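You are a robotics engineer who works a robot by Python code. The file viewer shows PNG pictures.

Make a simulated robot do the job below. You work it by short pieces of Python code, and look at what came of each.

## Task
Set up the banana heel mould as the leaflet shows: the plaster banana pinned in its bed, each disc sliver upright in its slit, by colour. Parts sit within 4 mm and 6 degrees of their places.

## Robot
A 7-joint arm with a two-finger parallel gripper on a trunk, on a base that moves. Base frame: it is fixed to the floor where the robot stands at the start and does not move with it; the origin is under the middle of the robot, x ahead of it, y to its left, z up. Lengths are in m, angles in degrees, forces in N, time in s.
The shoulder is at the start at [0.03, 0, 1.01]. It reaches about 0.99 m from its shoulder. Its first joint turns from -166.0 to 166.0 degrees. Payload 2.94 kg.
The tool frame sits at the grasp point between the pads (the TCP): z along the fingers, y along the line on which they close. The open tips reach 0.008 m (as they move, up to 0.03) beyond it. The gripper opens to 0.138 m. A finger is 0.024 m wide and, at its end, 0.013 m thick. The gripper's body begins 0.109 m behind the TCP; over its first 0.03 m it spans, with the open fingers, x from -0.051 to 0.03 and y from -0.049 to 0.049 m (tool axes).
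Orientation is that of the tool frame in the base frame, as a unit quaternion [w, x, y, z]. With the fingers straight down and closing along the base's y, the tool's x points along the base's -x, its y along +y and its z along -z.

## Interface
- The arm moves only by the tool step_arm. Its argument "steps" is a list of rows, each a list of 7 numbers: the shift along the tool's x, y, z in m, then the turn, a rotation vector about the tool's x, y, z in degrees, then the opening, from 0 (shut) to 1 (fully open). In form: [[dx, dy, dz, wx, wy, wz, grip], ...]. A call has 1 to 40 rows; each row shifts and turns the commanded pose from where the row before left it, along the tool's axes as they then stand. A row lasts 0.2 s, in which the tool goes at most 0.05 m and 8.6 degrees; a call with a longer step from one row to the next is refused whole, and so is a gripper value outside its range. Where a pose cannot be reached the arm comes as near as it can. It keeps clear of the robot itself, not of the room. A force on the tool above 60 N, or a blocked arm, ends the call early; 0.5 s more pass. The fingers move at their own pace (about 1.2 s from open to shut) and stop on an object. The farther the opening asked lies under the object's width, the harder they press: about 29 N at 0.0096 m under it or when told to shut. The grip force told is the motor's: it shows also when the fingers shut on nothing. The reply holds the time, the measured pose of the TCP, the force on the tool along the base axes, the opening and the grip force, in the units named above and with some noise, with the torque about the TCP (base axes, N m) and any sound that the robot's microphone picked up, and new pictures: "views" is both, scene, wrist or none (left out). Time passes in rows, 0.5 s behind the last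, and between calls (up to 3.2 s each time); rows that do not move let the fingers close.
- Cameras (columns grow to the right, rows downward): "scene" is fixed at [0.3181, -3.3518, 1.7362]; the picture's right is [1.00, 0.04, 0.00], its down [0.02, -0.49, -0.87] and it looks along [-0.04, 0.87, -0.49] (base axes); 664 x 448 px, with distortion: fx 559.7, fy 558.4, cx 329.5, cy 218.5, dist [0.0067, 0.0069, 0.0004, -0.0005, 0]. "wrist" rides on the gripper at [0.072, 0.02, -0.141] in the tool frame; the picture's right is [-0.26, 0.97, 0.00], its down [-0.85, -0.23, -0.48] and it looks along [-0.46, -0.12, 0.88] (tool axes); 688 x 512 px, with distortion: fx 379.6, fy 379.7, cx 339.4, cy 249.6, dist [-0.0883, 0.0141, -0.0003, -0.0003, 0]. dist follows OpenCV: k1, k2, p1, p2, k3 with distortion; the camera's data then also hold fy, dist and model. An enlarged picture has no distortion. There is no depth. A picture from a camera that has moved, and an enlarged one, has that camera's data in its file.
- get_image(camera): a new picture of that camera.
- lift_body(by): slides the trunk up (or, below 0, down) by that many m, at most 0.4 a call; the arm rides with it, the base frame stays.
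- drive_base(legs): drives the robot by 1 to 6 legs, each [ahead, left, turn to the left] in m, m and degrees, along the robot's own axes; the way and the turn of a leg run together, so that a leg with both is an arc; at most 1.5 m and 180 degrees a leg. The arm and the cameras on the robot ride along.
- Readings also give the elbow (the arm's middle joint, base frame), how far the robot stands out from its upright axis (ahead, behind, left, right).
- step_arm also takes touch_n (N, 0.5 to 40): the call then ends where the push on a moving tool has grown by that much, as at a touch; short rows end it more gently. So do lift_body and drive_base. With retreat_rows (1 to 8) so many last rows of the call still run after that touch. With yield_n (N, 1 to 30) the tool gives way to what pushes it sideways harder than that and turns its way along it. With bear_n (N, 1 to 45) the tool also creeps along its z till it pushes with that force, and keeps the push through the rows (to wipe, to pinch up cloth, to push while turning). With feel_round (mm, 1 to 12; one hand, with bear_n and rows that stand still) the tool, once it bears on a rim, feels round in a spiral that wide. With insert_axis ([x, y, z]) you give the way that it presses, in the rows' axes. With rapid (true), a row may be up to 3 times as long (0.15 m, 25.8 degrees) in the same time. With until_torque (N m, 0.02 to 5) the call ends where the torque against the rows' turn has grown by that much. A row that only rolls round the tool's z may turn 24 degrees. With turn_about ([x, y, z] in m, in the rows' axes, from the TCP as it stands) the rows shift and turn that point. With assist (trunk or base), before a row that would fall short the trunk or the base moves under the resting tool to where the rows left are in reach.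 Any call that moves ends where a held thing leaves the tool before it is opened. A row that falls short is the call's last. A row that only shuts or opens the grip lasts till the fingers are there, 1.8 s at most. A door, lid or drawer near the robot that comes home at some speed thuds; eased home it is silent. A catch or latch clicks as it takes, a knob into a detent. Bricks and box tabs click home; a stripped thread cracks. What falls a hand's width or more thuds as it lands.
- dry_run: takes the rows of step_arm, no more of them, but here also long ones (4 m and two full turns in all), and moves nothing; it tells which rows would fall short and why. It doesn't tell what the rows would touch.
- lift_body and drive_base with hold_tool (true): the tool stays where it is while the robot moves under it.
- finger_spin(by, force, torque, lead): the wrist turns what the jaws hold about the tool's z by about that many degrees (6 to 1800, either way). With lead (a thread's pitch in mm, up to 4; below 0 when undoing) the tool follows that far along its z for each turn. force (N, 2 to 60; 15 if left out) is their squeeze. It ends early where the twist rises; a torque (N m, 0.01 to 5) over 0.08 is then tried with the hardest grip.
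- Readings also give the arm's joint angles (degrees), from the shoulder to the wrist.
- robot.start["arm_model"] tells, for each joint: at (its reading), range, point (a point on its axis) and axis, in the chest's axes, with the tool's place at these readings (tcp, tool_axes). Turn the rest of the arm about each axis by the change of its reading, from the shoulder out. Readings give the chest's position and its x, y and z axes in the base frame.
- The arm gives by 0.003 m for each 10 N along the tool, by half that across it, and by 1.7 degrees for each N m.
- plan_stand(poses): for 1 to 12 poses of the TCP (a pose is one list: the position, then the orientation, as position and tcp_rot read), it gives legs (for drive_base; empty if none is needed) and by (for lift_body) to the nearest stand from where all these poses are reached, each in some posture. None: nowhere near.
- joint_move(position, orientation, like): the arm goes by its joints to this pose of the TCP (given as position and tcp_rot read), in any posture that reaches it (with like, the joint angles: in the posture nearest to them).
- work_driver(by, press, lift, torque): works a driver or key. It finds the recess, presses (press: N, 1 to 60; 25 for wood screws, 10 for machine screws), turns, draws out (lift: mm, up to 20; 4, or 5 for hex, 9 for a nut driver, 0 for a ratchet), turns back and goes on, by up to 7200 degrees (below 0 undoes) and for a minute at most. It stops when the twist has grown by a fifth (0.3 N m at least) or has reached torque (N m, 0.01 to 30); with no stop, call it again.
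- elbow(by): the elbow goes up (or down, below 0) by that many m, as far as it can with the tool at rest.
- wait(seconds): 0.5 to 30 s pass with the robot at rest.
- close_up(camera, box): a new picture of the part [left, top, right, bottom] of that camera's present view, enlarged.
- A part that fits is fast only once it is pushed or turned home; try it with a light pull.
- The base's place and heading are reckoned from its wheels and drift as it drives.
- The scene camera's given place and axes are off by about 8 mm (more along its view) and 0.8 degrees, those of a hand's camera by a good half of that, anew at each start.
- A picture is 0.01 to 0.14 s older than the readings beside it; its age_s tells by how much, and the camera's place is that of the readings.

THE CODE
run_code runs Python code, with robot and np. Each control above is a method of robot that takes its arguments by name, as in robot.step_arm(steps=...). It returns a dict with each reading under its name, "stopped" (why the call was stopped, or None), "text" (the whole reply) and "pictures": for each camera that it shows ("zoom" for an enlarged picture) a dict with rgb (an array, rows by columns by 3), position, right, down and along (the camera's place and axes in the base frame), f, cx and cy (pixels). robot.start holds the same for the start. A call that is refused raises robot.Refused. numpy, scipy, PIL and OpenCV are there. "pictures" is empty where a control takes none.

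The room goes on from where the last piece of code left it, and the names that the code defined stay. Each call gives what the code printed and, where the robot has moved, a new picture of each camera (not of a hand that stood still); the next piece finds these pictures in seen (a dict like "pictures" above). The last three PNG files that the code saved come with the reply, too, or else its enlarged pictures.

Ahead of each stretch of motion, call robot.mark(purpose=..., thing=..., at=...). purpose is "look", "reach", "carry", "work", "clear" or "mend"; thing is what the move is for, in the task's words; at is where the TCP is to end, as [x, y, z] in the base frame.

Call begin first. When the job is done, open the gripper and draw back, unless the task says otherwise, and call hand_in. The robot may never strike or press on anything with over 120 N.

Request:
begin()

```text
The code runs in /workdir/runs/start0.
time_s: 0.0
position: [0.292, -0.3535, 1.0057]
tcp_rot: [0.001, 0.0, 1.0, 0.0]
ft_force: [0.6, 0.2, 0.1]
ft_torque: [0.0, 0.02, -0.02]
width: 0.138
grip_force: 0.0
joint angles: [56.9, 10.2, 3.9, 98.6, -0.7, 71.1, -52.8]
elbow: [0.0838, -0.0801, 1.3595]
trunk travel left (down, up): [-0.23, 0.224]
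robot x, y, heading: [0.0019, -0.0028, 0.2]
stands out: [0.343, 0.283, 0.283, 0.447]
chest position: [0.0, -0.0005, 1.0109]
chest axes: [[1.0, 0.0, 0.0], [0.0, 1.0, 0.0], [0.0, 0.0, 1.0]]
at 0 s; pictures: scene, wrist
```

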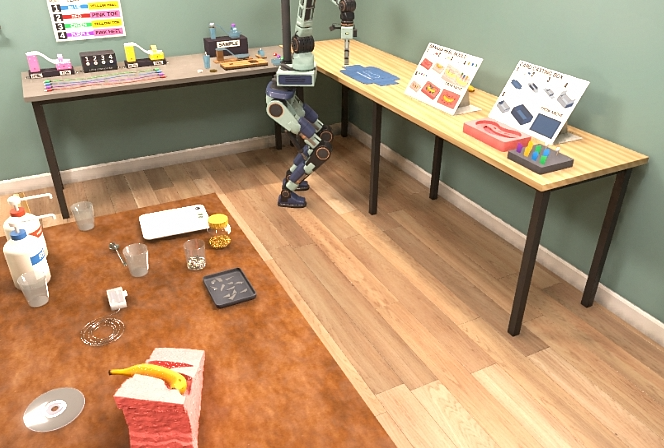

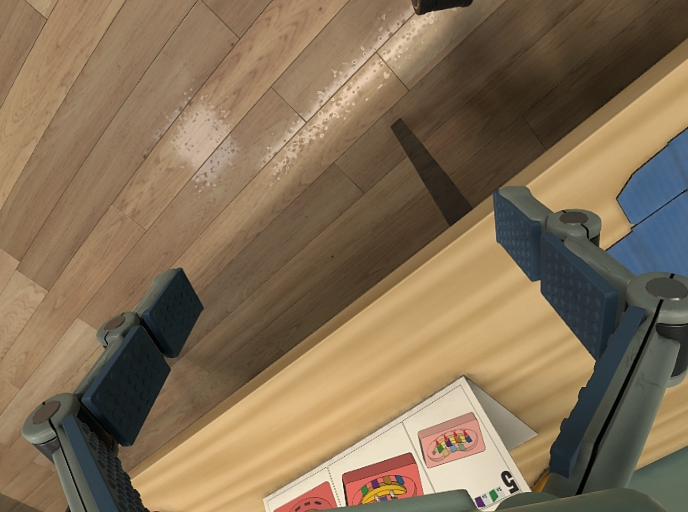

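```python
print(robot.start.keys())
print(robot.start['arm_model'])
for k,v in robot.start['pictures'].items():
    print(k,{a:b for a,b in v.items() if a!='rgb'})
from PIL import Image
def save(r,name):
    p=r['pictures']['zoom'] if 'pictures' in r else r
    Image.fromarray(p['rgb']).save(name)
    return p
z1=save(robot.close_up(camera='scene',box=[395,35,495,120]),'z1.png')
z2=save(robot.close_up(camera='scene',box=[455,105,585,185]),'z2.png')
z3=save(robot.close_up(camera='scene',box=[480,50,600,150]),'z3.png')
print({a:b for a,b in z1.items() if a!='rgb'}, z1['rgb'].shape)
```

```text
dict_keys(['stopped', 'text', 'time_s', 'position', 'tcp_rot', 'ft_force', 'ft_torque', 'width', 'grip_force', 'joint angles', 'elbow', 'trunk travel left (down, up)', 'robot x, y, heading', 'stands out', 'chest position', 'chest axes', 'pictures', 'arm_model'])
{'at': [56.86, 10.25, 3.89, 98.57, -0.68, 71.14, -52.82], 'range': [[-164.0, 164.0], [-84.0, 118.0], [-147.0, 147.0], [2.0, 147.0], [-164.0, 164.0], [-115.0, 115.0], [-172.0, 172.0]], 'point': [[0.03, 0.0, -0.14], [0.03, 0.0, 0.0], [0.0405, -0.0161, 0.1063], [0.0853, -0.0805, 0.3482], [0.1557, -0.174, 0.3445], [0.292, -0.3535, 0.2678], [0.2921, -0.3535, 0.1978]], 'axis': [[0.0, 0.0, -1.0], [0.8374, 0.5466, 0.0], [0.0973, -0.149, 0.984], [0.7989, 0.6013, 0.0121], [0.5724, -0.754, -0.3222], [0.7967, 0.6044, 0.0008], [0.0013, -0.0004, -1.0]], 'slides': [False, False, False, False, False, False, False], 'tcp': [0.2923, -0.3536, -0.0042], 'tool_axes': [[-1.0, -0.0001, -0.0013], [-0.0001, 1.0, -0.0004], [0.0013, -0.0004, -1.0]]}
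scene {'position': array([ 0.3181, -3.3518,  1.7362]), 'right': array([0.999 , 0.0447, 0.    ]), 'down': array([ 0.0217, -0.4858, -0.8738]), 'along': array([-0.039 ,  0.8729, -0.4863]), 'f': 559.7, 'cx': 329.5, 'cy': 218.5, 'fy': 558.4, 'dist': array([ 0.0067,  0.0069,  0.0004, -0.0005,  0.    ]), 'model': 'radial', 'age_s': 0.04}
wrist {'position': array([ 0.2205, -0.3334,  1.1492]), 'right': array([0.2614, 0.9652, 0.001 ]), 'down': array([ 0.8483, -0.2302,  0.4769]), 'along': array([ 0.4605, -0.1238, -0.879 ]), 'f': 379.6, 'cx': 339.4, 'cy': 249.6, 'fy': 379.7, 'dist': array([-0.0883,  0.0141, -0.0003, -0.0003,  0.    ]), 'model': 'radial', 'age_s': 0.041}
{'position': array([ 0.3181, -3.3518,  1.7362]), 'right': array([0.999 , 0.0447, 0.    ]), 'down': array([ 0.0217, -0.4858, -0.8738]), 'along': array([-0.039 ,  0.8729, -0.4863]), 'f': 2937.9, 'cx': -274.1, 'cy': 965.1, 'age_s': 0.04} (447, 664, 3)
at 0 s; pictures: z1.png, z2.png, z3.png
```

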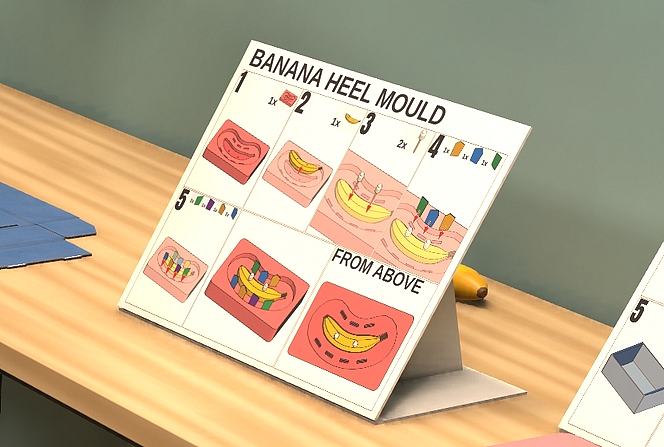

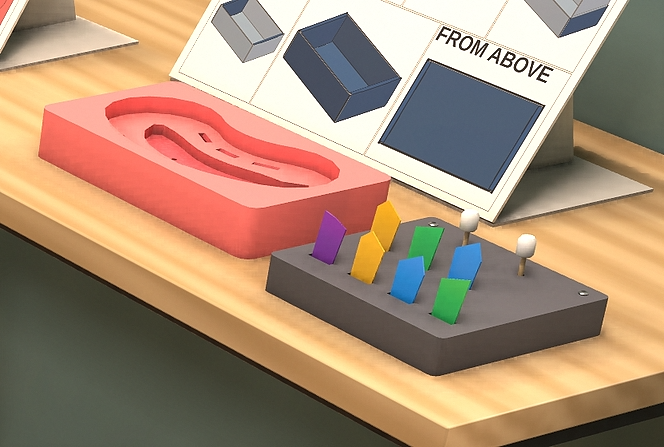

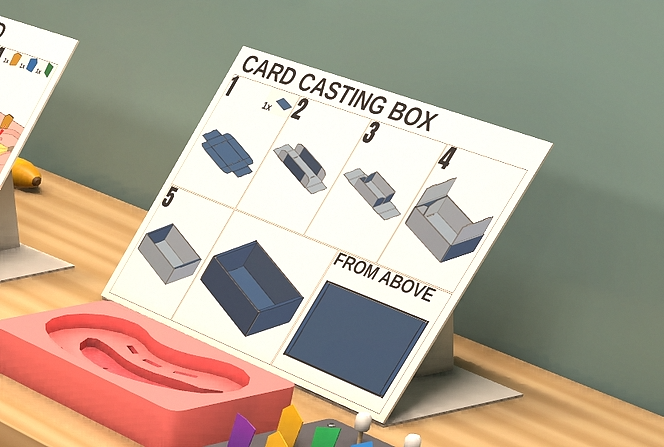

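```python
def zoom(cam,box,name):
    r=robot.close_up(camera=cam,box=box)
    p=r['pictures']['zoom']
    Image.fromarray(p['rgb']).save(name)
    return p
a=zoom('scene',[435,55,485,95],'z1.png')
b=zoom('scene',[402,70,462,115],'z2.png')
c=zoom('scene',[410,40,470,85],'z3.png')
```

```text
at 0 s; pictures: z1.png, z2.png, z3.png
```

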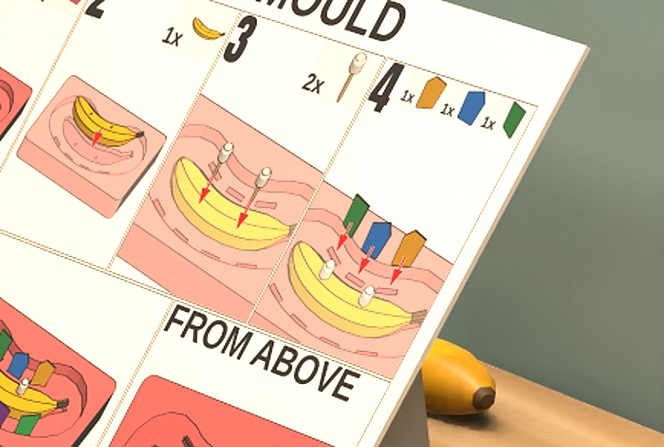

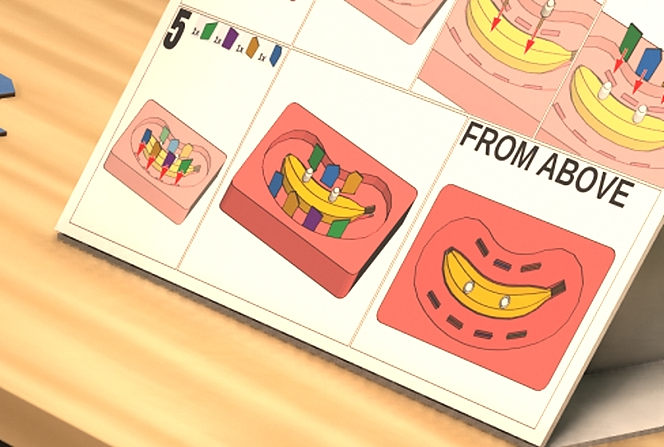

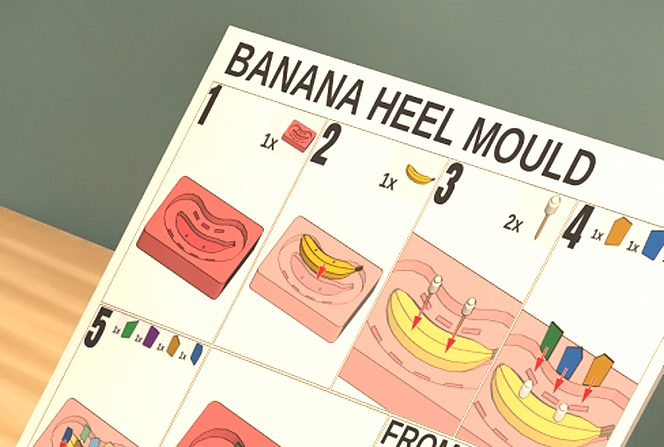

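```python
a=zoom('scene',[90,330,240,440],'z1.png')
b=zoom('scene',[10,0,300,120],'z2.png')
c=zoom('scene',[250,0,480,220],'z3.png')
```

```text
at 0 s; pictures: z1.png, z2.png, z3.png
```

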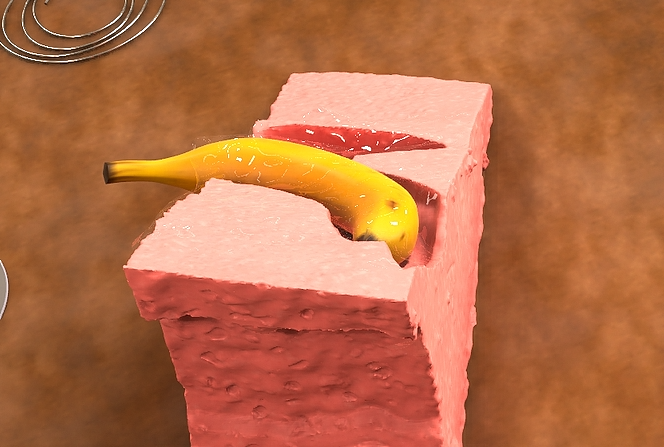

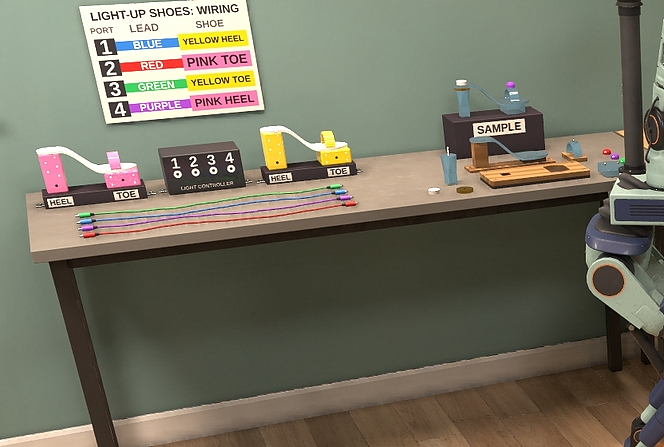

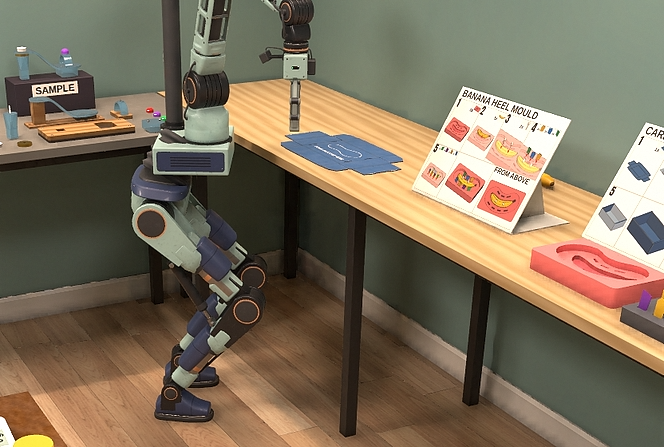

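```python
import cv2
def ray(p,u,v):
    if 'dist' in p and p['dist'] is not None:
        K=np.array([[p['f'],0,p['cx']],[0,p.get('fy',p['f']),p['cy']],[0,0,1.]])
        x,y=cv2.undistortPointsIter(np.array([[[u,v]]],float),K,np.array(p['dist'],float),None,None,(3,50,1e-10))[0,0]
    else:
        x=(u-p['cx'])/p['f'];y=(v-p['cy'])/p.get('fy',p['f'])
    d=np.array(p['along'])+x*np.array(p['right'])+y*np.array(p['down'])
    return np.array(p['position'],float),d/np.linalg.norm(d)
def onz(p,u,v,z):
    o,d=ray(p,u,v); return o+d*(z-o[2])/d[2]
def proj(p,X):
    X=np.atleast_2d(X)-np.array(p['position'])
    x=X@np.array(p['right']);y=X@np.array(p['down']);z=X@np.array(p['along'])
    x=x/z;y=y/z
    if 'dist' in p and p['dist'] is not None:
        k1,k2,p1,p2,k3=p['dist'];r2=x*x+y*y
        s=1+k1*r2+k2*r2*r2+k3*r2**3
        x,y=x*s+2*p1*x*y+p2*(r2+2*x*x),y*s+p1*(r2+2*y*y)+2*p2*x*y
    return np.stack([p['f']*x+p['cx'],p.get('fy',p['f'])*y+p['cy']],1)
np.set_printoptions(precision=4,suppress=True)
S=robot.start['pictures']['scene'];W0=robot.start['pictures']['wrist']
for n,(u,v) in dict(leg1=(513,334),leg2=(586,306),leg3=(373,214),leg4=(433,198),foot=(292,205),rug=(217,193),rug2=(378,447)).items():
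    print(n,onz(S,u,v,0))
a=zoom('scene',[490,150,660,345],'z1.png')
b=zoom('scene',[330,40,440,230],'z2.png')
```

```text
leg1 [ 1.0804 -1.3021 -0.    ]
leg2 [ 1.4932 -1.0735  0.    ]
leg3 [ 0.4575 -0.1628  0.    ]
leg4 [0.8722 0.0846 0.    ]
foot [-0.0792 -0.0612  0.    ]
rug [-0.618   0.0945  0.    ]
rug2 [ 0.4342 -1.9551  0.    ]
at 0 s; pictures: z1.png, z2.png
```

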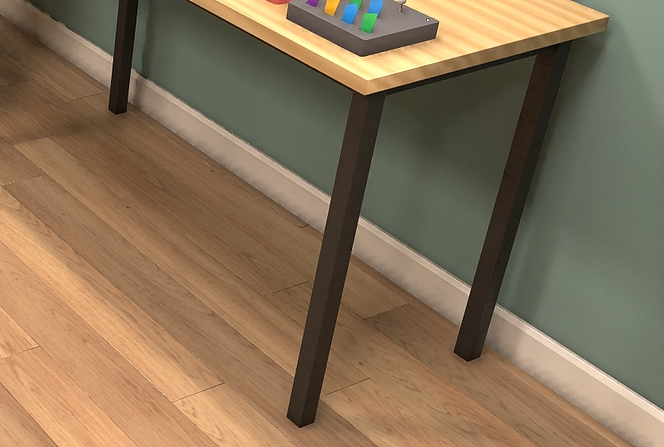

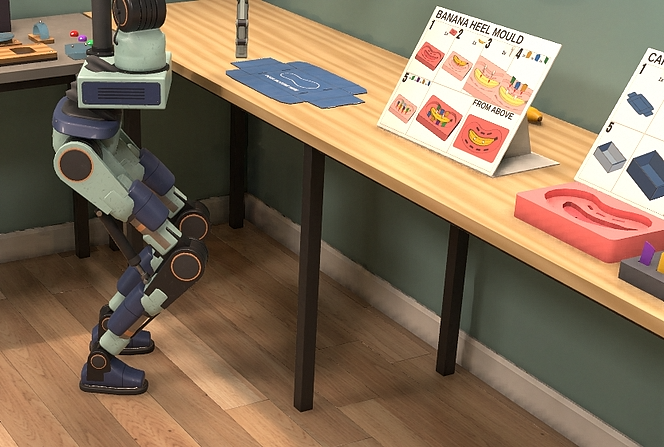

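```python
F=onz(a,301,427,0);print(F)
o,d=ray(a,367,96)
t=np.linalg.norm((F-o)[:2])/np.linalg.norm(d[:2]);print(o+t*d)
o,d=ray(a,366,80)
t=(np.linalg.norm((F-o)[:2])-0.05)/np.linalg.norm(d[:2]);print(o+t*d)
def tri(obs):
    A=np.zeros((3,3));bb=np.zeros(3)
    for p,u,v in obs:
        o,d=ray(p,u,v);M=np.eye(3)-np.outer(d,d);A+=M;bb+=M@o
    X=np.linalg.solve(A,bb)
    return X,[np.round(proj(p,X)[0]-[u,v],1) for p,u,v in obs]
print('leaflet bottom left',tri([(z1,118,307),(W0,464,377)]))
for H in (0.72,0.75):
    print(H)
    print('corner',onz(a,366,80,H),onz(a,609,16,H), 'edge',onz(z2,0,193,H), onz(z1,0,326,H))
    print('wrist edge',onz(W0,130,478,H),onz(W0,687,48,H))
    print('leaflet1',onz(z1,118,307,H),onz(z1,375,422,H),onz(z1,527,393,H))
    print('banana tip',onz(z1,483,293,H+.015))
    print('mould',onz(z2,38,157,H),onz(z2,245,260,H))
    print('holder',onz(z2,265,291,H),onz(z2,436,377,H),onz(z2,600,336,H))
    print('leaflet2',onz(z2,169,77,H),onz(z2,494,224,H),onz(z2,653,189,H))
```

```text
[ 1.0791 -1.3187 -0.    ]
[ 1.0752 -1.3173  0.7453]
[ 1.0515 -1.3618  0.797 ]
leaflet bottom left (array([ 0.5955, -0.2793,  0.8311]), [array([-0.7,  1.1]), array([0.5, 1.2])])
0.72
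corner [ 1.1116 -1.1987  0.72  ] [ 1.6914 -0.8723  0.72  ] edge [ 0.8288 -0.6797  0.72  ] [0.4879 0.0196 0.72  ]
wrist edge [ 0.8549 -0.9577  0.72  ] [0.305  0.0329 0.72  ]
leaflet1 [0.631  0.1025 0.72  ] [ 0.8741 -0.3086  0.72  ] [ 1.0548 -0.2027  0.72  ]
banana tip [1.0644 0.1285 0.735 ]
mould [ 0.8823 -0.5767  0.72  ] [ 1.0299 -0.8426  0.72  ]
holder [ 1.0314 -0.916   0.72  ] [ 1.1332 -1.0978  0.72  ] [ 1.3009 -1.0044  0.72  ]
leaflet2 [ 1.0648 -0.3208  0.72  ] [ 1.2878 -0.7411  0.72  ] [ 1.472  -0.6401  0.72  ]
0.75
corner [ 1.0882 -1.2622  0.75  ] [ 1.6509 -0.9455  0.75  ] edge [ 0.8137 -0.7586  0.75  ] [ 0.4828 -0.0799  0.75  ]
wrist edge [ 0.8105 -0.9141  0.75  ] [0.2991 0.0073 0.75  ]
leaflet1 [0.6218 0.0005 0.75  ] [ 0.8577 -0.3984  0.75  ] [ 1.033  -0.2957  0.75  ]
banana tip [1.042  0.0242 0.765 ]
mould [ 0.8657 -0.6587  0.75  ] [ 1.0089 -0.9167  0.75  ]
holder [ 1.0104 -0.9879  0.75  ] [ 1.1091 -1.1643  0.75  ] [ 1.2719 -1.0737  0.75  ]
leaflet2 [ 1.0427 -0.4103  0.75  ] [ 1.2592 -0.8181  0.75  ] [ 1.4379 -0.7201  0.75  ]
at 0 s; pictures: none, as the robot has not moved
```

```python
th=np.radians(29.0);N=np.array([np.cos(th),np.sin(th),0]);T=np.array([-np.sin(th),np.cos(th),0]);Z=np.array([0,0,1.])
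RT=np.stack([N,T,Z],1)
def tb(X): return np.asarray(X)@RT
def bs(Y): return RT@np.asarray(Y,float)
for H in (0.80,0.83):
    print(H)
    f=lambda p,u,v,dz=0: tb(onz(p,u,v,H+dz)).round(3)
    print('corner',f(a,366,80),f(a,609,16), 'edge',f(z2,0,193), f(z1,0,326))
    print('wrist edge',f(W0,130,478),f(W0,687,48), 'leaf',f(W0,464,377),f(W0,536,434))
    print('leaflet1',f(z1,118,307),f(z1,375,422),f(z1,527,393))
    print('banana tip',f(z1,483,293,.015))
    print('mould',f(z2,38,157),f(z2,245,260))
    print('holder',f(z2,265,291),f(z2,436,377),f(z2,600,336))
    print('leaflet2',f(z2,169,77),f(z2,494,224),f(z2,653,189))
    # leaflet top: same s as bottom corner
    for (p,u,v,u0,v0) in [(z1,532,126,375,422),(z1,251,40,118,307),(z3,552,143,388,426)]:
        s0=f(p,u0,v0)[1];o,d=ray(p,u,v);o=tb(o);d=tb(d);print(' top',(o+d*(s0-o[1])/d[1]).round(3))
w=zoom('wrist',[250,360,560,512],'z1.png')
```

```text
0.8
corner [ 0.254 -1.705  0.8  ] [ 0.867 -1.701  0.8  ] edge [ 0.258 -1.161  0.8  ] [ 0.296 -0.445  0.8  ]
wrist edge [ 0.236 -1.093  0.8  ] [ 0.236 -0.171  0.8  ] leaf [ 0.418 -0.545  0.8  ] [ 0.603 -0.538  0.8  ]
leaflet1 [ 0.448 -0.442  0.8  ] [ 0.46  -0.882  0.8  ] [ 0.653 -0.877  0.8  ]
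banana tip [ 0.806 -0.618  0.815]
mould [ 0.347 -1.102  0.8  ] [ 0.348 -1.382  0.8  ]
holder [ 0.316 -1.442  0.8  ] [ 0.317 -1.634  0.8  ] [ 0.494 -1.633  0.8  ]
leaflet2 [ 0.609 -0.977  0.8  ] [ 0.601 -1.415  0.8  ] [ 0.794 -1.416  0.8  ]
 top [ 0.61  -0.882  1.071]
 top [ 0.596 -0.442  1.072]
 top [ 0.748 -1.419  1.069]
0.83
corner [ 0.203 -1.75   0.83 ] [ 0.796 -1.746  0.83 ] edge [ 0.207 -1.222  0.83 ] [ 0.243 -0.53   0.83 ]
wrist edge [ 0.219 -1.033  0.83 ] [ 0.218 -0.191  0.83 ] leaf [ 0.385 -0.533  0.83 ] [ 0.554 -0.526  0.83 ]
leaflet1 [ 0.391 -0.527  0.83 ] [ 0.403 -0.953  0.83 ] [ 0.589 -0.948  0.83 ]
banana tip [ 0.736 -0.698  0.845]
mould [ 0.293 -1.165  0.83 ] [ 0.293 -1.436  0.83 ]
holder [ 0.263 -1.494  0.83 ] [ 0.263 -1.68   0.83 ] [ 0.435 -1.68   0.83 ]
leaflet2 [ 0.546 -1.045  0.83 ] [ 0.538 -1.469  0.83 ] [ 0.726 -1.47   0.83 ]
 top [ 0.547 -0.953  1.093]
 top [ 0.534 -0.527  1.093]
 top [ 0.68  -1.473  1.091]
at 0 s; pictures: z1.png
```

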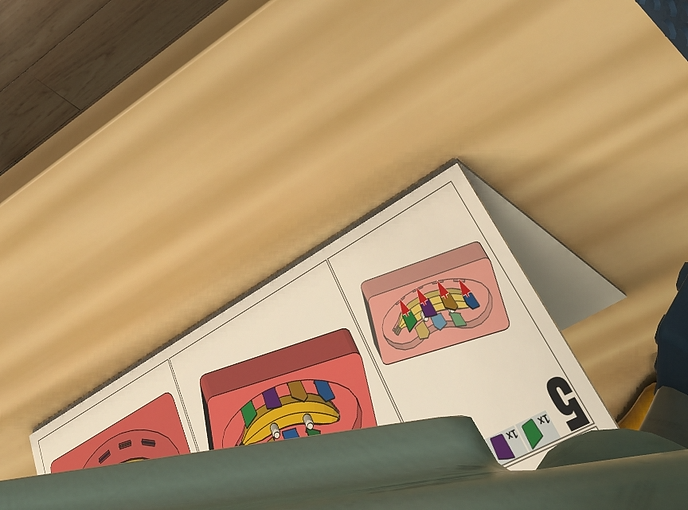

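```python
from scipy.spatial.transform import Rotation as Rot
g=zoom('scene',[320,0,380,70],'z1.png')
print(proj(g,[[0.292,-0.3535-0.069,0.9977],[0.292,-0.3535+0.069,0.9977],[0.2205,-0.3334,1.1492]]))
def q2R(q): return Rot.from_quat([q[1],q[2],q[3],q[0]]).as_matrix()
def R2q(R):
    q=Rot.from_matrix(R).as_quat();return [float(q[3]),float(q[0]),float(q[1]),float(q[2])]
def Rdown(xdir_deg):
    # tool x heading (deg) in table axes, z down
    an=np.radians(xdir_deg)+th
    x=np.array([np.cos(an),np.sin(an),0]);z=np.array([0,0,-1.]);return np.stack([x,np.cross(z,x),z],1)
print(tb(onz(w,635,410,0.84)),tb(onz(w,635,410,0.815)))
for xd in (90,-90,180):
    r=robot.plan_stand(poses=[list(bs([0.72,-0.6,0.84]))+R2q(Rdown(xd)),list(bs([0.70,-0.6,1.16]))+R2q(Rdown(xd))])
    print(xd,r['text'])
```

```text
[[329.4243 443.371 ]
 [331.5846 402.3569]
 [246.7831 229.2655]]
[ 0.6559 -0.5792  0.84  ] [ 0.7064 -0.5938  0.815 ]
90 legs: [[0.45, -0.6, 0.0], [0.0, 0.0, 30.0]]
by: 0.2
-90 legs: [[0.45, -0.6, 0.0], [0.0, 0.0, 30.0]]
by: 0.2
180 legs: [[0.45, -0.6, 0.0], [0.0, 0.0, 30.0]]
by: 0.2
at 0 s; pictures: scene, wrist, z1.png
```

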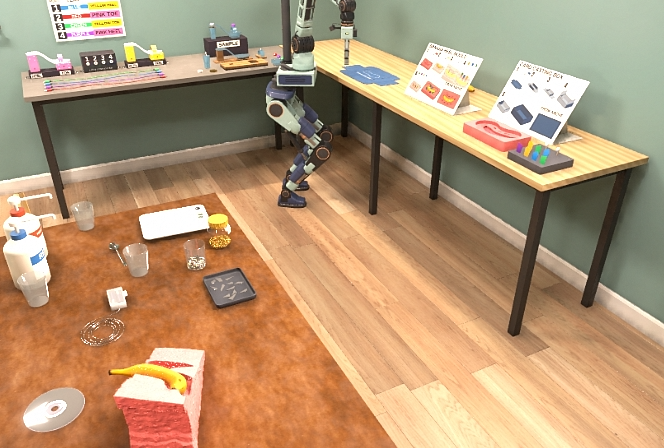

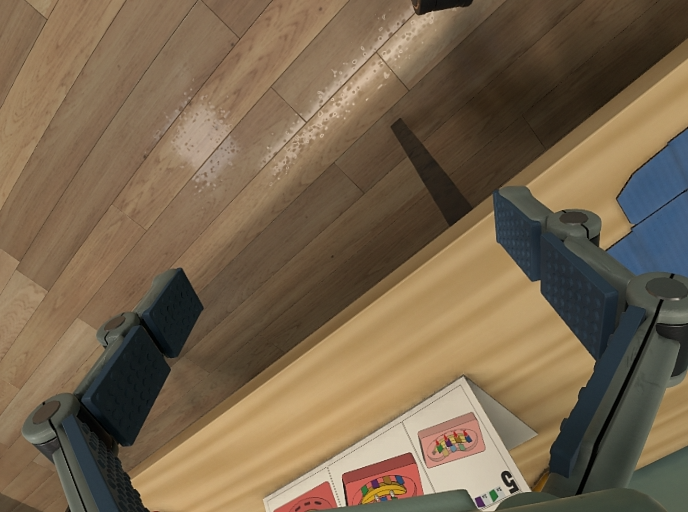

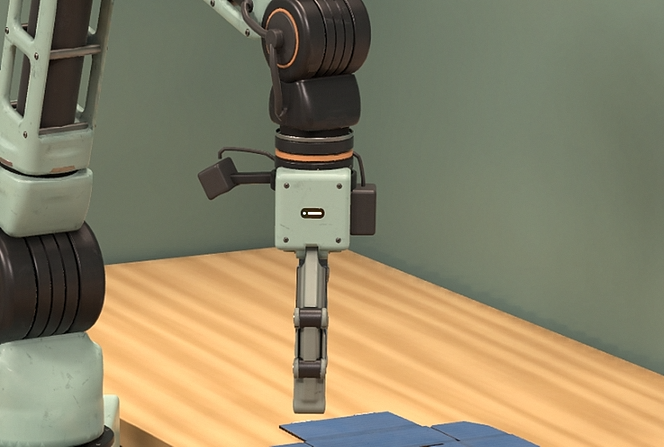

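```python
o,d=ray(g,309,413);dt=np.array([0.292,-0.3535-0.075,0.9977])-o;dt/=np.linalg.norm(dt)
ax=np.cross(d,dt);RS=Rot.from_rotvec(ax).as_matrix();print(np.degrees(ax))
def fixS(p):
    q=dict(p)
    for k in('right','down','along'): q[k]=RS@np.array(p[k])
    return q
Sa,Sz1,Sz2,Sz3,SS=map(fixS,(a,z1,z2,z3,S))
X,e=tri([(Sz1,118,307),(w,457,163)]);print(tb(X),e)
for H in (0.80,0.81):
    print(H)
    f=lambda p,u,v,dz=0: tb(onz(p,u,v,H+dz)).round(3)
    print('corner',f(Sa,366,80),f(Sa,609,16), 'edge',f(Sz2,0,193), f(Sz1,0,326))
    print('wrist edge',f(w,0,205),f(w,275,0), 'leaf',f(W0,464,377),f(W0,536,434))
    print('leaflet1',f(Sz1,118,307),f(Sz1,375,422),f(Sz1,527,393))
    print('banana tip',f(Sz1,483,293,.015))
    print('mould',f(Sz2,38,157),f(Sz2,245,260))
    print('holder',f(Sz2,265,291),f(Sz2,436,377),f(Sz2,600,336))
    print('leaflet2',f(Sz2,169,77),f(Sz2,494,224),f(Sz2,653,189))
    for (p,u,v,u0,v0) in [(Sz1,532,126,375,422),(Sz1,251,40,118,307),(Sz3,552,143,388,426)]:
        s0=f(p,u0,v0)[1];o,d=ray(p,u,v);o=tb(o);d=tb(d);print(' top',(o+d*(s0-o[1])/d[1]).round(3))
for n,(u,v) in dict(leg1=(513,334),leg2=(586,306),leg3=(373,214),leg4=(433,198),heel=(279,205),toe=(306,205),rug=(217,193),rug2=(378,447)).items():
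    print(n,tb(onz(SS,u,v,0)))
print('leg3 wrist',tb(onz(W0,396,121,0)))
k=zoom('scene',[250,50,350,215],'z1.png');k=fixS(k)
```

```text
[-0.4775 -0.0824 -0.3093]
[ 0.4055 -0.5415  0.806 ] [array([ 2., -2.]), array([-2.1, -4.6])]
0.8
corner [ 0.233 -1.744  0.8  ] [ 0.832 -1.745  0.8  ] edge [ 0.233 -1.217  0.8  ] [ 0.263 -0.531  0.8  ]
wrist edge [ 0.243 -0.777  0.8  ] [ 0.245 -0.544  0.8  ] leaf [ 0.418 -0.545  0.8  ] [ 0.603 -0.538  0.8  ]
leaflet1 [ 0.411 -0.531  0.8  ] [ 0.427 -0.951  0.8  ] [ 0.614 -0.949  0.8  ]
banana tip [ 0.758 -0.703  0.815]
mould [ 0.319 -1.161  0.8  ] [ 0.321 -1.431  0.8  ]
holder [ 0.291 -1.488  0.8  ] [ 0.294 -1.675  0.8  ] [ 0.466 -1.676  0.8  ]
leaflet2 [ 0.572 -1.044  0.8  ] [ 0.569 -1.466  0.8  ] [ 0.757 -1.468  0.8  ]
 top [ 0.572 -0.951  1.065]
 top [ 0.554 -0.531  1.064]
 top [ 0.712 -1.47   1.065]
0.81
corner [ 0.216 -1.758  0.81 ] [ 0.809 -1.76   0.81 ] edge [ 0.216 -1.237  0.81 ] [ 0.246 -0.559  0.81 ]
wrist edge [ 0.237 -0.766  0.81 ] [ 0.239 -0.54   0.81 ] leaf [ 0.407 -0.541  0.81 ] [ 0.587 -0.534  0.81 ]
leaflet1 [ 0.392 -0.558  0.81 ] [ 0.408 -0.974  0.81 ] [ 0.593 -0.971  0.81 ]
banana tip [ 0.735 -0.729  0.825]
mould [ 0.301 -1.181  0.81 ] [ 0.304 -1.449  0.81 ]
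holder [ 0.274 -1.505  0.81 ] [ 0.276 -1.69   0.81 ] [ 0.447 -1.691  0.81 ]
leaflet2 [ 0.551 -1.065  0.81 ] [ 0.548 -1.483  0.81 ] [ 0.735 -1.486  0.81 ]
 top [ 0.552 -0.974  1.072]
 top [ 0.534 -0.558  1.071]
 top [ 0.69  -1.487  1.072]
leg1 [ 0.3013 -1.6983  0.    ]
leg2 [ 0.7673 -1.702   0.    ]
leg3 [ 0.3059 -0.4274  0.    ]
leg4 [ 0.7797 -0.4171  0.    ]
heel [-0.1834 -0.0459  0.    ]
toe [-0.0251 -0.1253  0.    ]
rug [-0.4956  0.3051  0.    ]
rug2 [-0.5718 -1.9461  0.    ]
leg3 wrist [ 0.2868 -0.4131  0.    ]
at 0 s; pictures: z1.png
```

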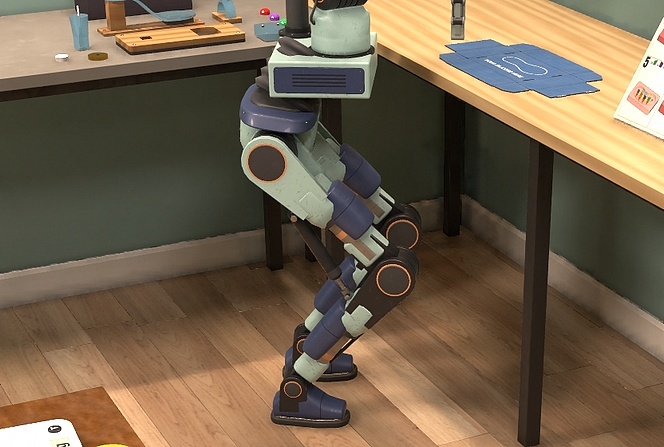

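```python
def arcleg(pose,goal):
    # pose, goal: x,y,heading(deg) in base frame
    h=np.radians(pose[2]);dth=np.radians(goal[2]-pose[2])
    dv=np.array(goal[:2])-np.array(pose[:2])
    an=-(h+dth/2);c,s=np.cos(an),np.sin(an)
    v=np.array([c*dv[0]-s*dv[1],s*dv[0]+c*dv[1]])
    if abs(dth)>1e-4: v*= (dth/2)/np.sin(dth/2)
    return [float(v[0]),float(v[1]),float(np.degrees(dth))]
G=bs([0.06,-0.73,0])
leg=arcleg(robot.start['robot x, y, heading'],[G[0],G[1],29.0]);print(leg)
robot.mark(purpose='reach',thing='plaster banana',at=[float(x) for x in bs([0.72,-0.63,0.82])])
r=robot.lift_body(by=0.2);print(r['text'])
if r['stopped'] is None and r['position'][2]>1.18:
    r=robot.drive_base(legs=[leg]);print(r['text'])
    print(tb(r['position']),tb(list(r['robot x, y, heading'][:2])+[0]))
```

```text
[0.24105548166636703, -0.6962626409870716, 28.8]
time_s: 2.8
position: [0.2922, -0.3526, 1.2039]
tcp_rot: [0.0, 0.0, 1.0, 0.001]
ft_force: [-0.3, -0.4, -0.4]
ft_torque: [0.02, -0.04, 0.0]
width: 0.138
grip_force: 0.1
joint angles: [56.8, 10.3, 3.9, 98.7, -0.7, 71.0, -52.8]
elbow: [0.0875, -0.0781, 1.5565]
trunk travel left (down, up): [-0.43, 0.024]
robot x, y, heading: [0.0019, -0.0028, 0.2]
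stands out: [0.344, 0.283, 0.283, 0.446]
chest position: [0.0003, 0.0003, 1.2096]
chest axes: [[1.0, 0.0, -0.0001], [0.0, 1.0, 0.0], [0.0001, 0.0, 1.0]]
time_s: 9.2
position: [0.8303, -0.761, 1.2041]
tcp_rot: [0.0, -0.256, 0.967, 0.0]
ft_force: [-0.1, -0.2, 0.0]
ft_torque: [0.03, 0.01, 0.0]
width: 0.138
grip_force: 0.0
joint angles: [56.8, 10.3, 3.9, 98.5, -0.7, 71.2, -52.8]
elbow: [0.5169, -0.6277, 1.5608]
trunk travel left (down, up): [-0.43, 0.024]
robot x, y, heading: [0.4002, -0.5997, 29.7]
stands out: [0.344, 0.283, 0.283, 0.447]
chest position: [0.401, -0.5985, 1.2099]
chest axes: [[0.8691, 0.4947, -0.0003], [-0.4947, 0.8691, 0.0006], [0.0005, -0.0003, 1.0]]
[ 0.3573 -1.0681  1.2041] [ 0.0593 -0.7185  0.    ]
at 9 s; pictures: scene, wrist
```

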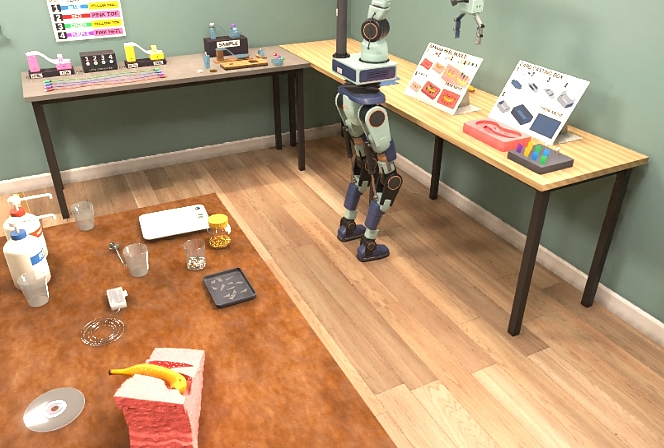

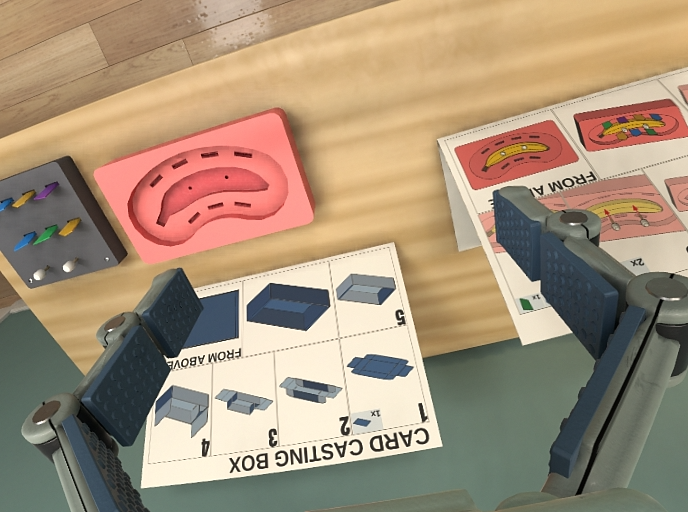

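```python
W1=seen['wrist'];r1=r
m1=zoom('wrist',[90,95,320,270],'z1.png')
h1=zoom('wrist',[0,150,180,290],'z2.png')
l1=zoom('wrist',[568,80,688,170],'z3.png')
l1b=zoom('wrist',[450,105,590,205],'l1b.png')
Image.fromarray(m1['rgb']).save('z1.png');Image.fromarray(h1['rgb']).save('z2.png');Image.fromarray(np.hstack([l1['rgb'],l1b['rgb']]) if l1['rgb'].shape==l1b['rgb'].shape else l1['rgb']).save('z3.png')
```

```text
at 9 s; pictures: z1.png, z2.png, z3.png
```

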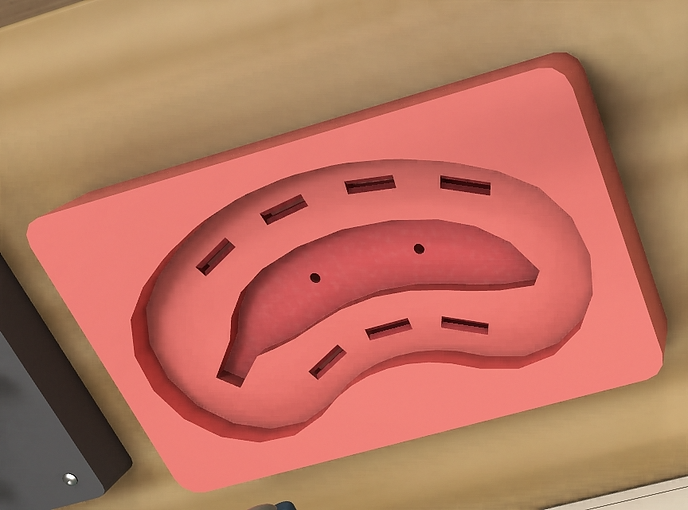

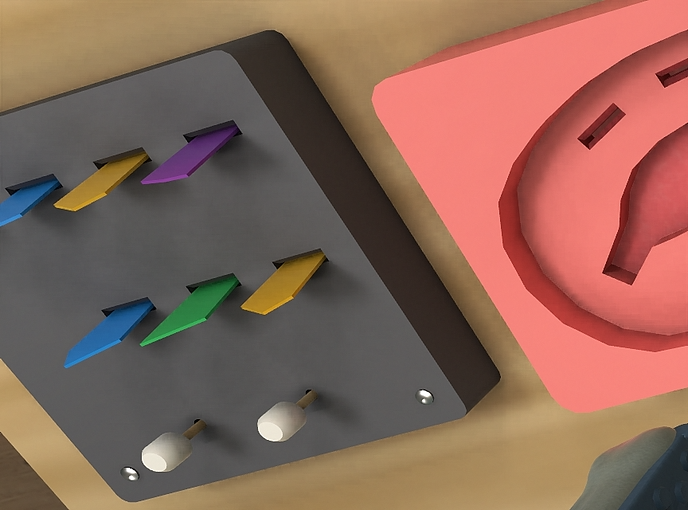

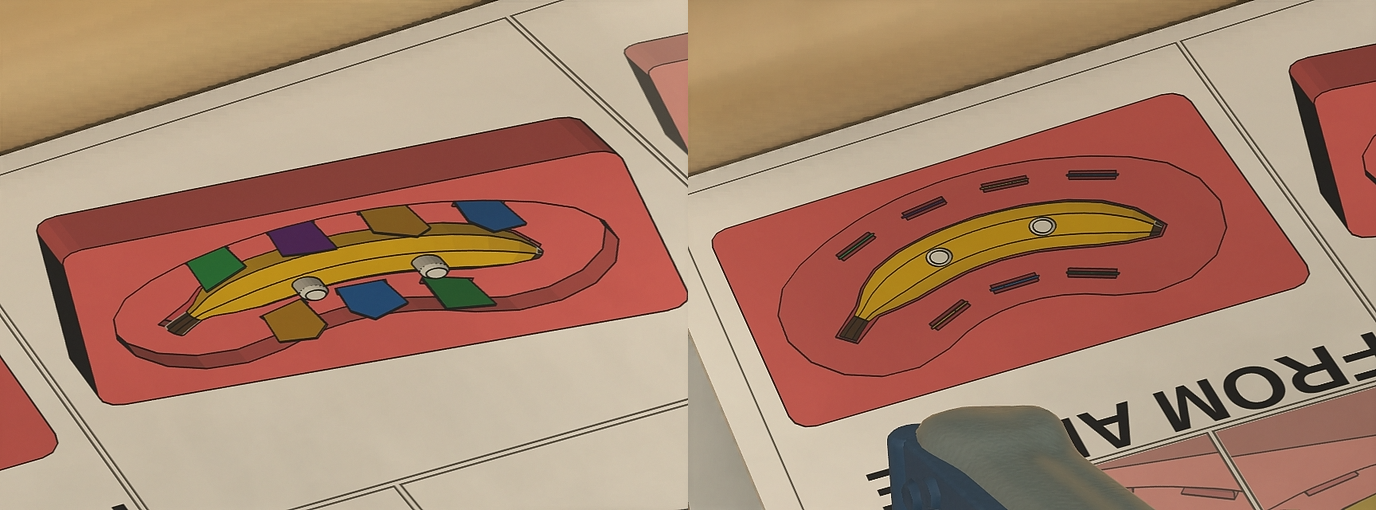

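```python
from scipy.spatial.transform import Slerp
from scipy.interpolate import PchipInterpolator
cur=r
def pose(r=None):
    r=r or cur
    return np.array(r['position'],float),q2R(r['tcp_rot'])
def path_rows(p0,R0,g0,pts,R1,g1,vmax=0.042,wmax=7.5,rspan=(0,1),gspan=(0,1),blend=0.04,nmin=2):
    # pts: base-frame via points; corners are rounded; smooth speed profile
    P=[np.array(p0,float)]+[np.array(p,float) for p in pts]
    C=[P[0]]
    for i in range(1,len(P)-1):
        d0=P[i]-P[i-1];d1=P[i+1]-P[i];l0=np.linalg.norm(d0);l1=np.linalg.norm(d1)
        b=blend[i-1] if hasattr(blend,'__len__') else blend
        b0=min(b,l0*(0.5 if i>1 else 0.95));b1=min(b,l1*(0.5 if i<len(P)-2 else 0.95))
        A=P[i]-d0/l0*b0;B=P[i]+d1/l1*b1
        for t in np.linspace(0,1,20): C.append((1-t)**2*A+2*t*(1-t)*P[i]+t*t*B)
    C.append(P[-1]);C=np.array(C)
    L=np.r_[0,np.cumsum(np.linalg.norm(np.diff(C,axis=0),axis=1))];Lt=L[-1]
    rv=Rot.from_matrix(R0.T@R1).as_rotvec();ang=np.degrees(np.linalg.norm(rv))
    u=np.linspace(0,1,2001)
    fr=np.clip((u-rspan[0])/(rspan[1]-rspan[0]),0,1)
    cost=np.r_[0,np.cumsum(np.maximum(np.maximum(np.diff(u)*Lt/vmax,np.diff(fr)*ang/wmax),1e-9))]
    ramp=min(3.0,max(1.0,cost[-1]))
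    n=max(nmin,int(np.ceil(cost[-1]+ramp)))
    tt=np.linspace(0,n,2001);rr=min(ramp,n/2);v=np.minimum(1,np.minimum(tt/rr,(n-tt)/rr));sc=np.cumsum(v);sc=(sc-sc[0])/(sc[-1]-sc[0])
    us=np.interp(np.interp(np.arange(1,n+1),tt,sc)*cost[-1],cost,u)
    rows=[];p=P[0];R=R0;tr=[]
    for x in us:
        q=np.array([np.interp(x*Lt,L,C[:,k]) for k in range(3)])
        Rn=R0@Rot.from_rotvec(rv*np.interp(x,u,fr)).as_matrix()
        gg=g0+(g1-g0)*np.clip((x-gspan[0])/(gspan[1]-gspan[0]),0,1)
        rows.append([float(y) for y in np.r_[R.T@(q-p),np.degrees(Rot.from_matrix(R.T@Rn).as_rotvec()),gg]])
        p,R=q,Rn;tr.append(q)
    return rows
GRIP=1.0
def show(r):
    p,R=pose(r);Rt=RT.T@R
    print('t',r['time_s'],'stop',r['stopped'],'pos',tb(p),'xhead %.2f'%(np.degrees(np.arctan2(Rt[1,0],Rt[0,0]))%360),'z',Rt[:,2],'F',tb(r['ft_force']).round(1),'M',tb(r['ft_torque']).round(2),'w',r['width'],r['grip_force'])
    print('   q',r['joint angles'],'elbow',tb(r['elbow']))
    known=('time_s','position','tcp_rot','ft_force','ft_torque','width','grip_force','joint angles','elbow','trunk travel','robot x','stands out','chest p','chest a')
    for l in r['text'].split('\n'):
        if not l.startswith(known): print('   >',l)
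def go(pts,R1=None,w=None,dry=False,views='none',kw={},**k):
    global cur,GRIP
    p,R=pose();R1=R if R1 is None else R1
    g1=GRIP if w is None else w/0.138
    rows=path_rows(p,R,GRIP,[bs(x) for x in pts],R1,g1,**k)
    if dry:
        print(len(rows),robot.dry_run(steps=rows)['text']);return rows
    cur=robot.step_arm(steps=rows,views=views,**kw);GRIP=g1;show(cur);return cur
def mark(purpose,thing,at): robot.mark(purpose=purpose,thing=thing,at=[float(x) for x in bs(at)])
rows=go([[0.70,-0.63,1.12]],Rdown(120),w=0.08,dry=True)
print(tb(onz(W1,438,139,0.8)),tb(onz(W1,457,252,0.8)),tb(onz(W1,430,357,0.8)),tb(onz(W1,0,139,0.8)),tb(onz(W1,385,0,0.8)))
print(tb(tri([(W1,522,345),(Sz1,532,126)])[0]))
```

```text
17 every row is in reach
[ 0.4338 -0.943   0.8   ] [ 0.6264 -0.9375  0.8   ] [ 0.8502 -1.0138  0.8   ] [ 0.2581 -1.5738  0.8   ] [ 0.2449 -0.981   0.8   ]
[ 0.5876 -0.9365  1.0613]
at 9 s; pictures: scene, wrist
```

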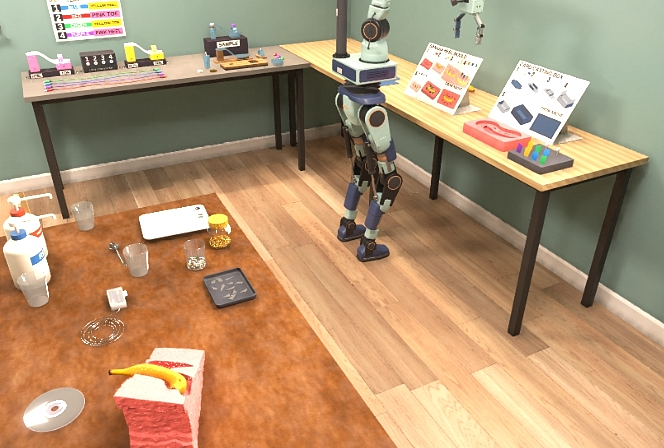

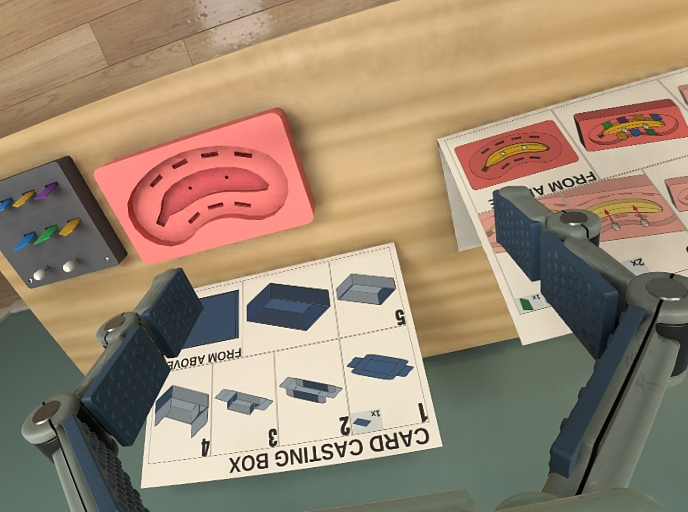

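```python
mark('reach','plaster banana',[0.72,-0.63,0.835])
go([[0.71,-0.63,1.12]],Rdown(120),w=0.08)
```

```text
t 13.1 stop None pos [ 0.7093 -0.63    1.1218] xhead 120.26 z [-0.0014  0.0014 -1.    ] F [-0.1  0.6  0.3] M [ 0.02 -0.05  0.01] w 0.0794 0.0
   q [-1.6, 45.0, 11.5, 59.0, -8.3, 76.8, 72.2] elbow [ 0.3681 -0.7027  1.4382]
   > joints allow a turn about the tool's z of: [110.0, -260.0]
at 13 s; pictures: scene, wrist
```

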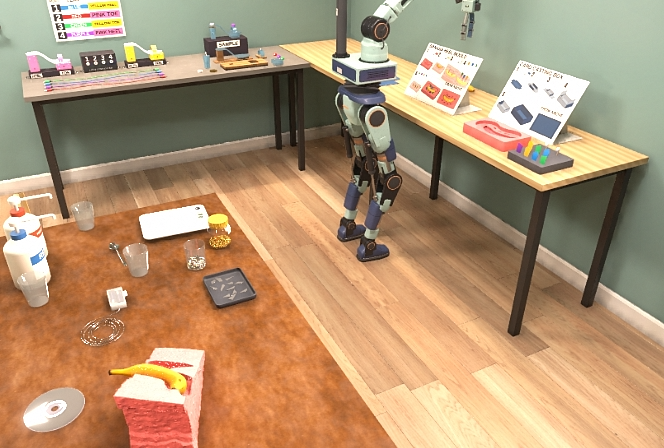

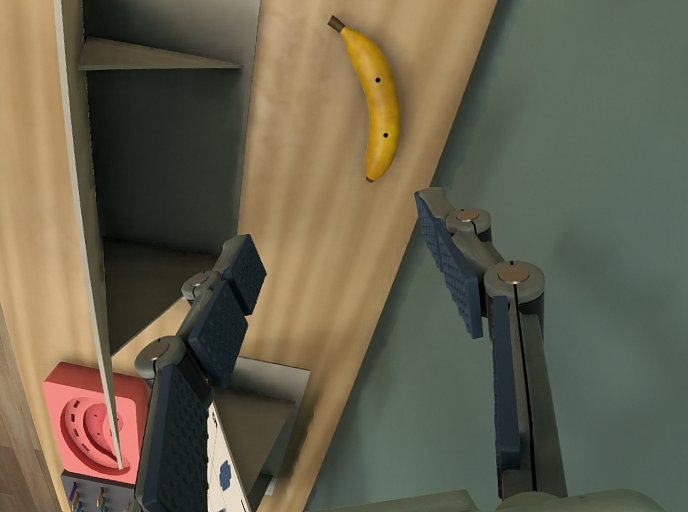

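```python
W2=seen['wrist'];r2=cur
b2=zoom('wrist',[270,0,470,195],'z1.png')
def ortho(p,z,ac,sc,ha,hs,res=0.0003):
    # top view as seen from the robot: up = +a, left = +s
    na=int(2*ha/res);ns=int(2*hs/res)
    A,Sg=np.meshgrid(ac+ha-(np.arange(na)+.5)*res,sc+hs-(np.arange(ns)+.5)*res,indexing='ij')
    X=np.stack([A.ravel(),Sg.ravel(),np.full(A.size,z)],1)@RT.T
    uv=proj(p,X).astype(np.float32).reshape(na,ns,2)
    return cv2.remap(np.ascontiguousarray(p['rgb']),uv[...,0],uv[...,1],cv2.INTER_CUBIC)
def blob(p,u,v,r=10,thr=None):
    im=p['rgb'].astype(float);u0,v0=int(round(u)),int(round(v))
    c=im[v0-r:v0+r+1,u0-r:u0+r+1,0]
    lo=np.percentile(c,3);hi=np.median(np.r_[c[0],c[-1],c[:,0],c[:,-1]])
    wt=np.clip((hi*0.75+lo*0.25-c)/(0.5*(hi-lo)),0,1)
    yy,xx=np.mgrid[-r:r+1,-r:r+1]
    return u0+(wt*xx).sum()/wt.sum(),v0+(wt*yy).sum()/wt.sum(),2*np.sqrt(wt.sum()/np.pi)
for uv in[(378,80),(386,135)]:
    bb=blob(W2,*uv,r=6);print(bb,tb(onz(W2,bb[0],bb[1],0.83)))
print('ends',tb(onz(W2,331,19,0.815)),tb(onz(W2,370,181,0.815)))
print('tip tri',tb(tri([(W2,370,181),(Sz1,483,293)])[0]))
for uv in[(315,278),(419,249)]:
    bb=blob(m1,*uv);print(bb,tb(onz(m1,bb[0],bb[1],0.818)))
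print('wall',tb(onz(W2,497,0,0.8)),tb(onz(W2,432,180,0.8)),'foot',tb(onz(W2,260,0,0.8)),tb(onz(W2,238,230,0.8)))
```

```text
(np.float64(377.5298922462512), np.float64(79.60197422952302), np.float64(4.731413864491424)) [ 0.7372 -0.5767  0.83  ]
(np.float64(385.3446890126952), np.float64(134.74225956708375), np.float64(4.588949648349122)) [ 0.7632 -0.6299  0.83  ]
ends [ 0.6746 -0.5329  0.815 ] [ 0.7649 -0.6908  0.815 ]
tip tri [ 0.7664 -0.6927  0.8108]
(np.float64(314.6803315321172), np.float64(277.42985414212), np.float64(9.927131508291492)) [ 0.4066 -1.3103  0.818 ]
(np.float64(418.57956891697427), np.float64(248.43904460989802), np.float64(10.1252079976153)) [ 0.4058 -1.2513  0.818 ]
wall [ 0.8394 -0.4653  0.8   ] [ 0.8432 -0.673   0.8   ] foot [ 0.5968 -0.5332  0.8   ] [ 0.6146 -0.8073  0.8   ]
at 13 s; pictures: z1.png
```

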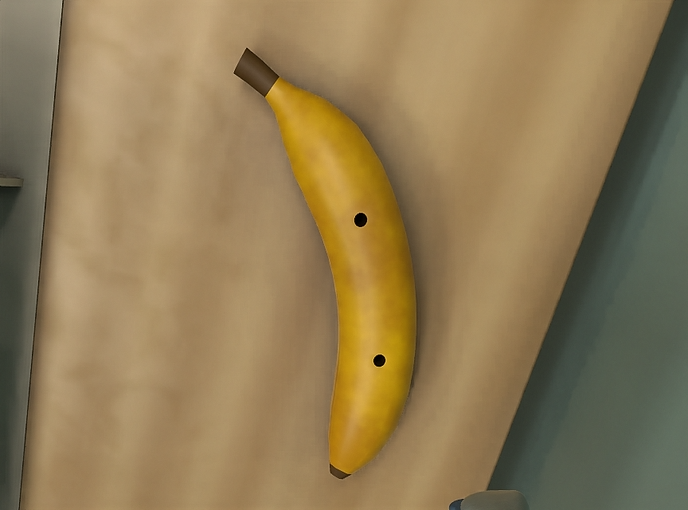

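```python
sm=fixS(zoom('scene',[460,110,535,160],'z1.png'))
sh=fixS(zoom('scene',[503,130,578,180],'z2.png'))
sb=fixS(zoom('scene',[455,78,490,100],'z3.png'))
def up(p,name,box=None,k=2,grid=True):
    im=p['rgb'] if isinstance(p,dict) else p
    x0,y0,x1,y1=box or (0,0,im.shape[1],im.shape[0])
    c=cv2.resize(np.ascontiguousarray(im[y0:y1,x0:x1]),None,fx=k,fy=k,interpolation=cv2.INTER_CUBIC)
    if name: Image.fromarray(c).save(name)
    return c
up(sm,'z1.png');up(sh,'z2.png');print(sm['f'],sb['f'])
```

```text
4965.2 8679.4
at 13 s; pictures: z3.png, z1.png, z2.png
```

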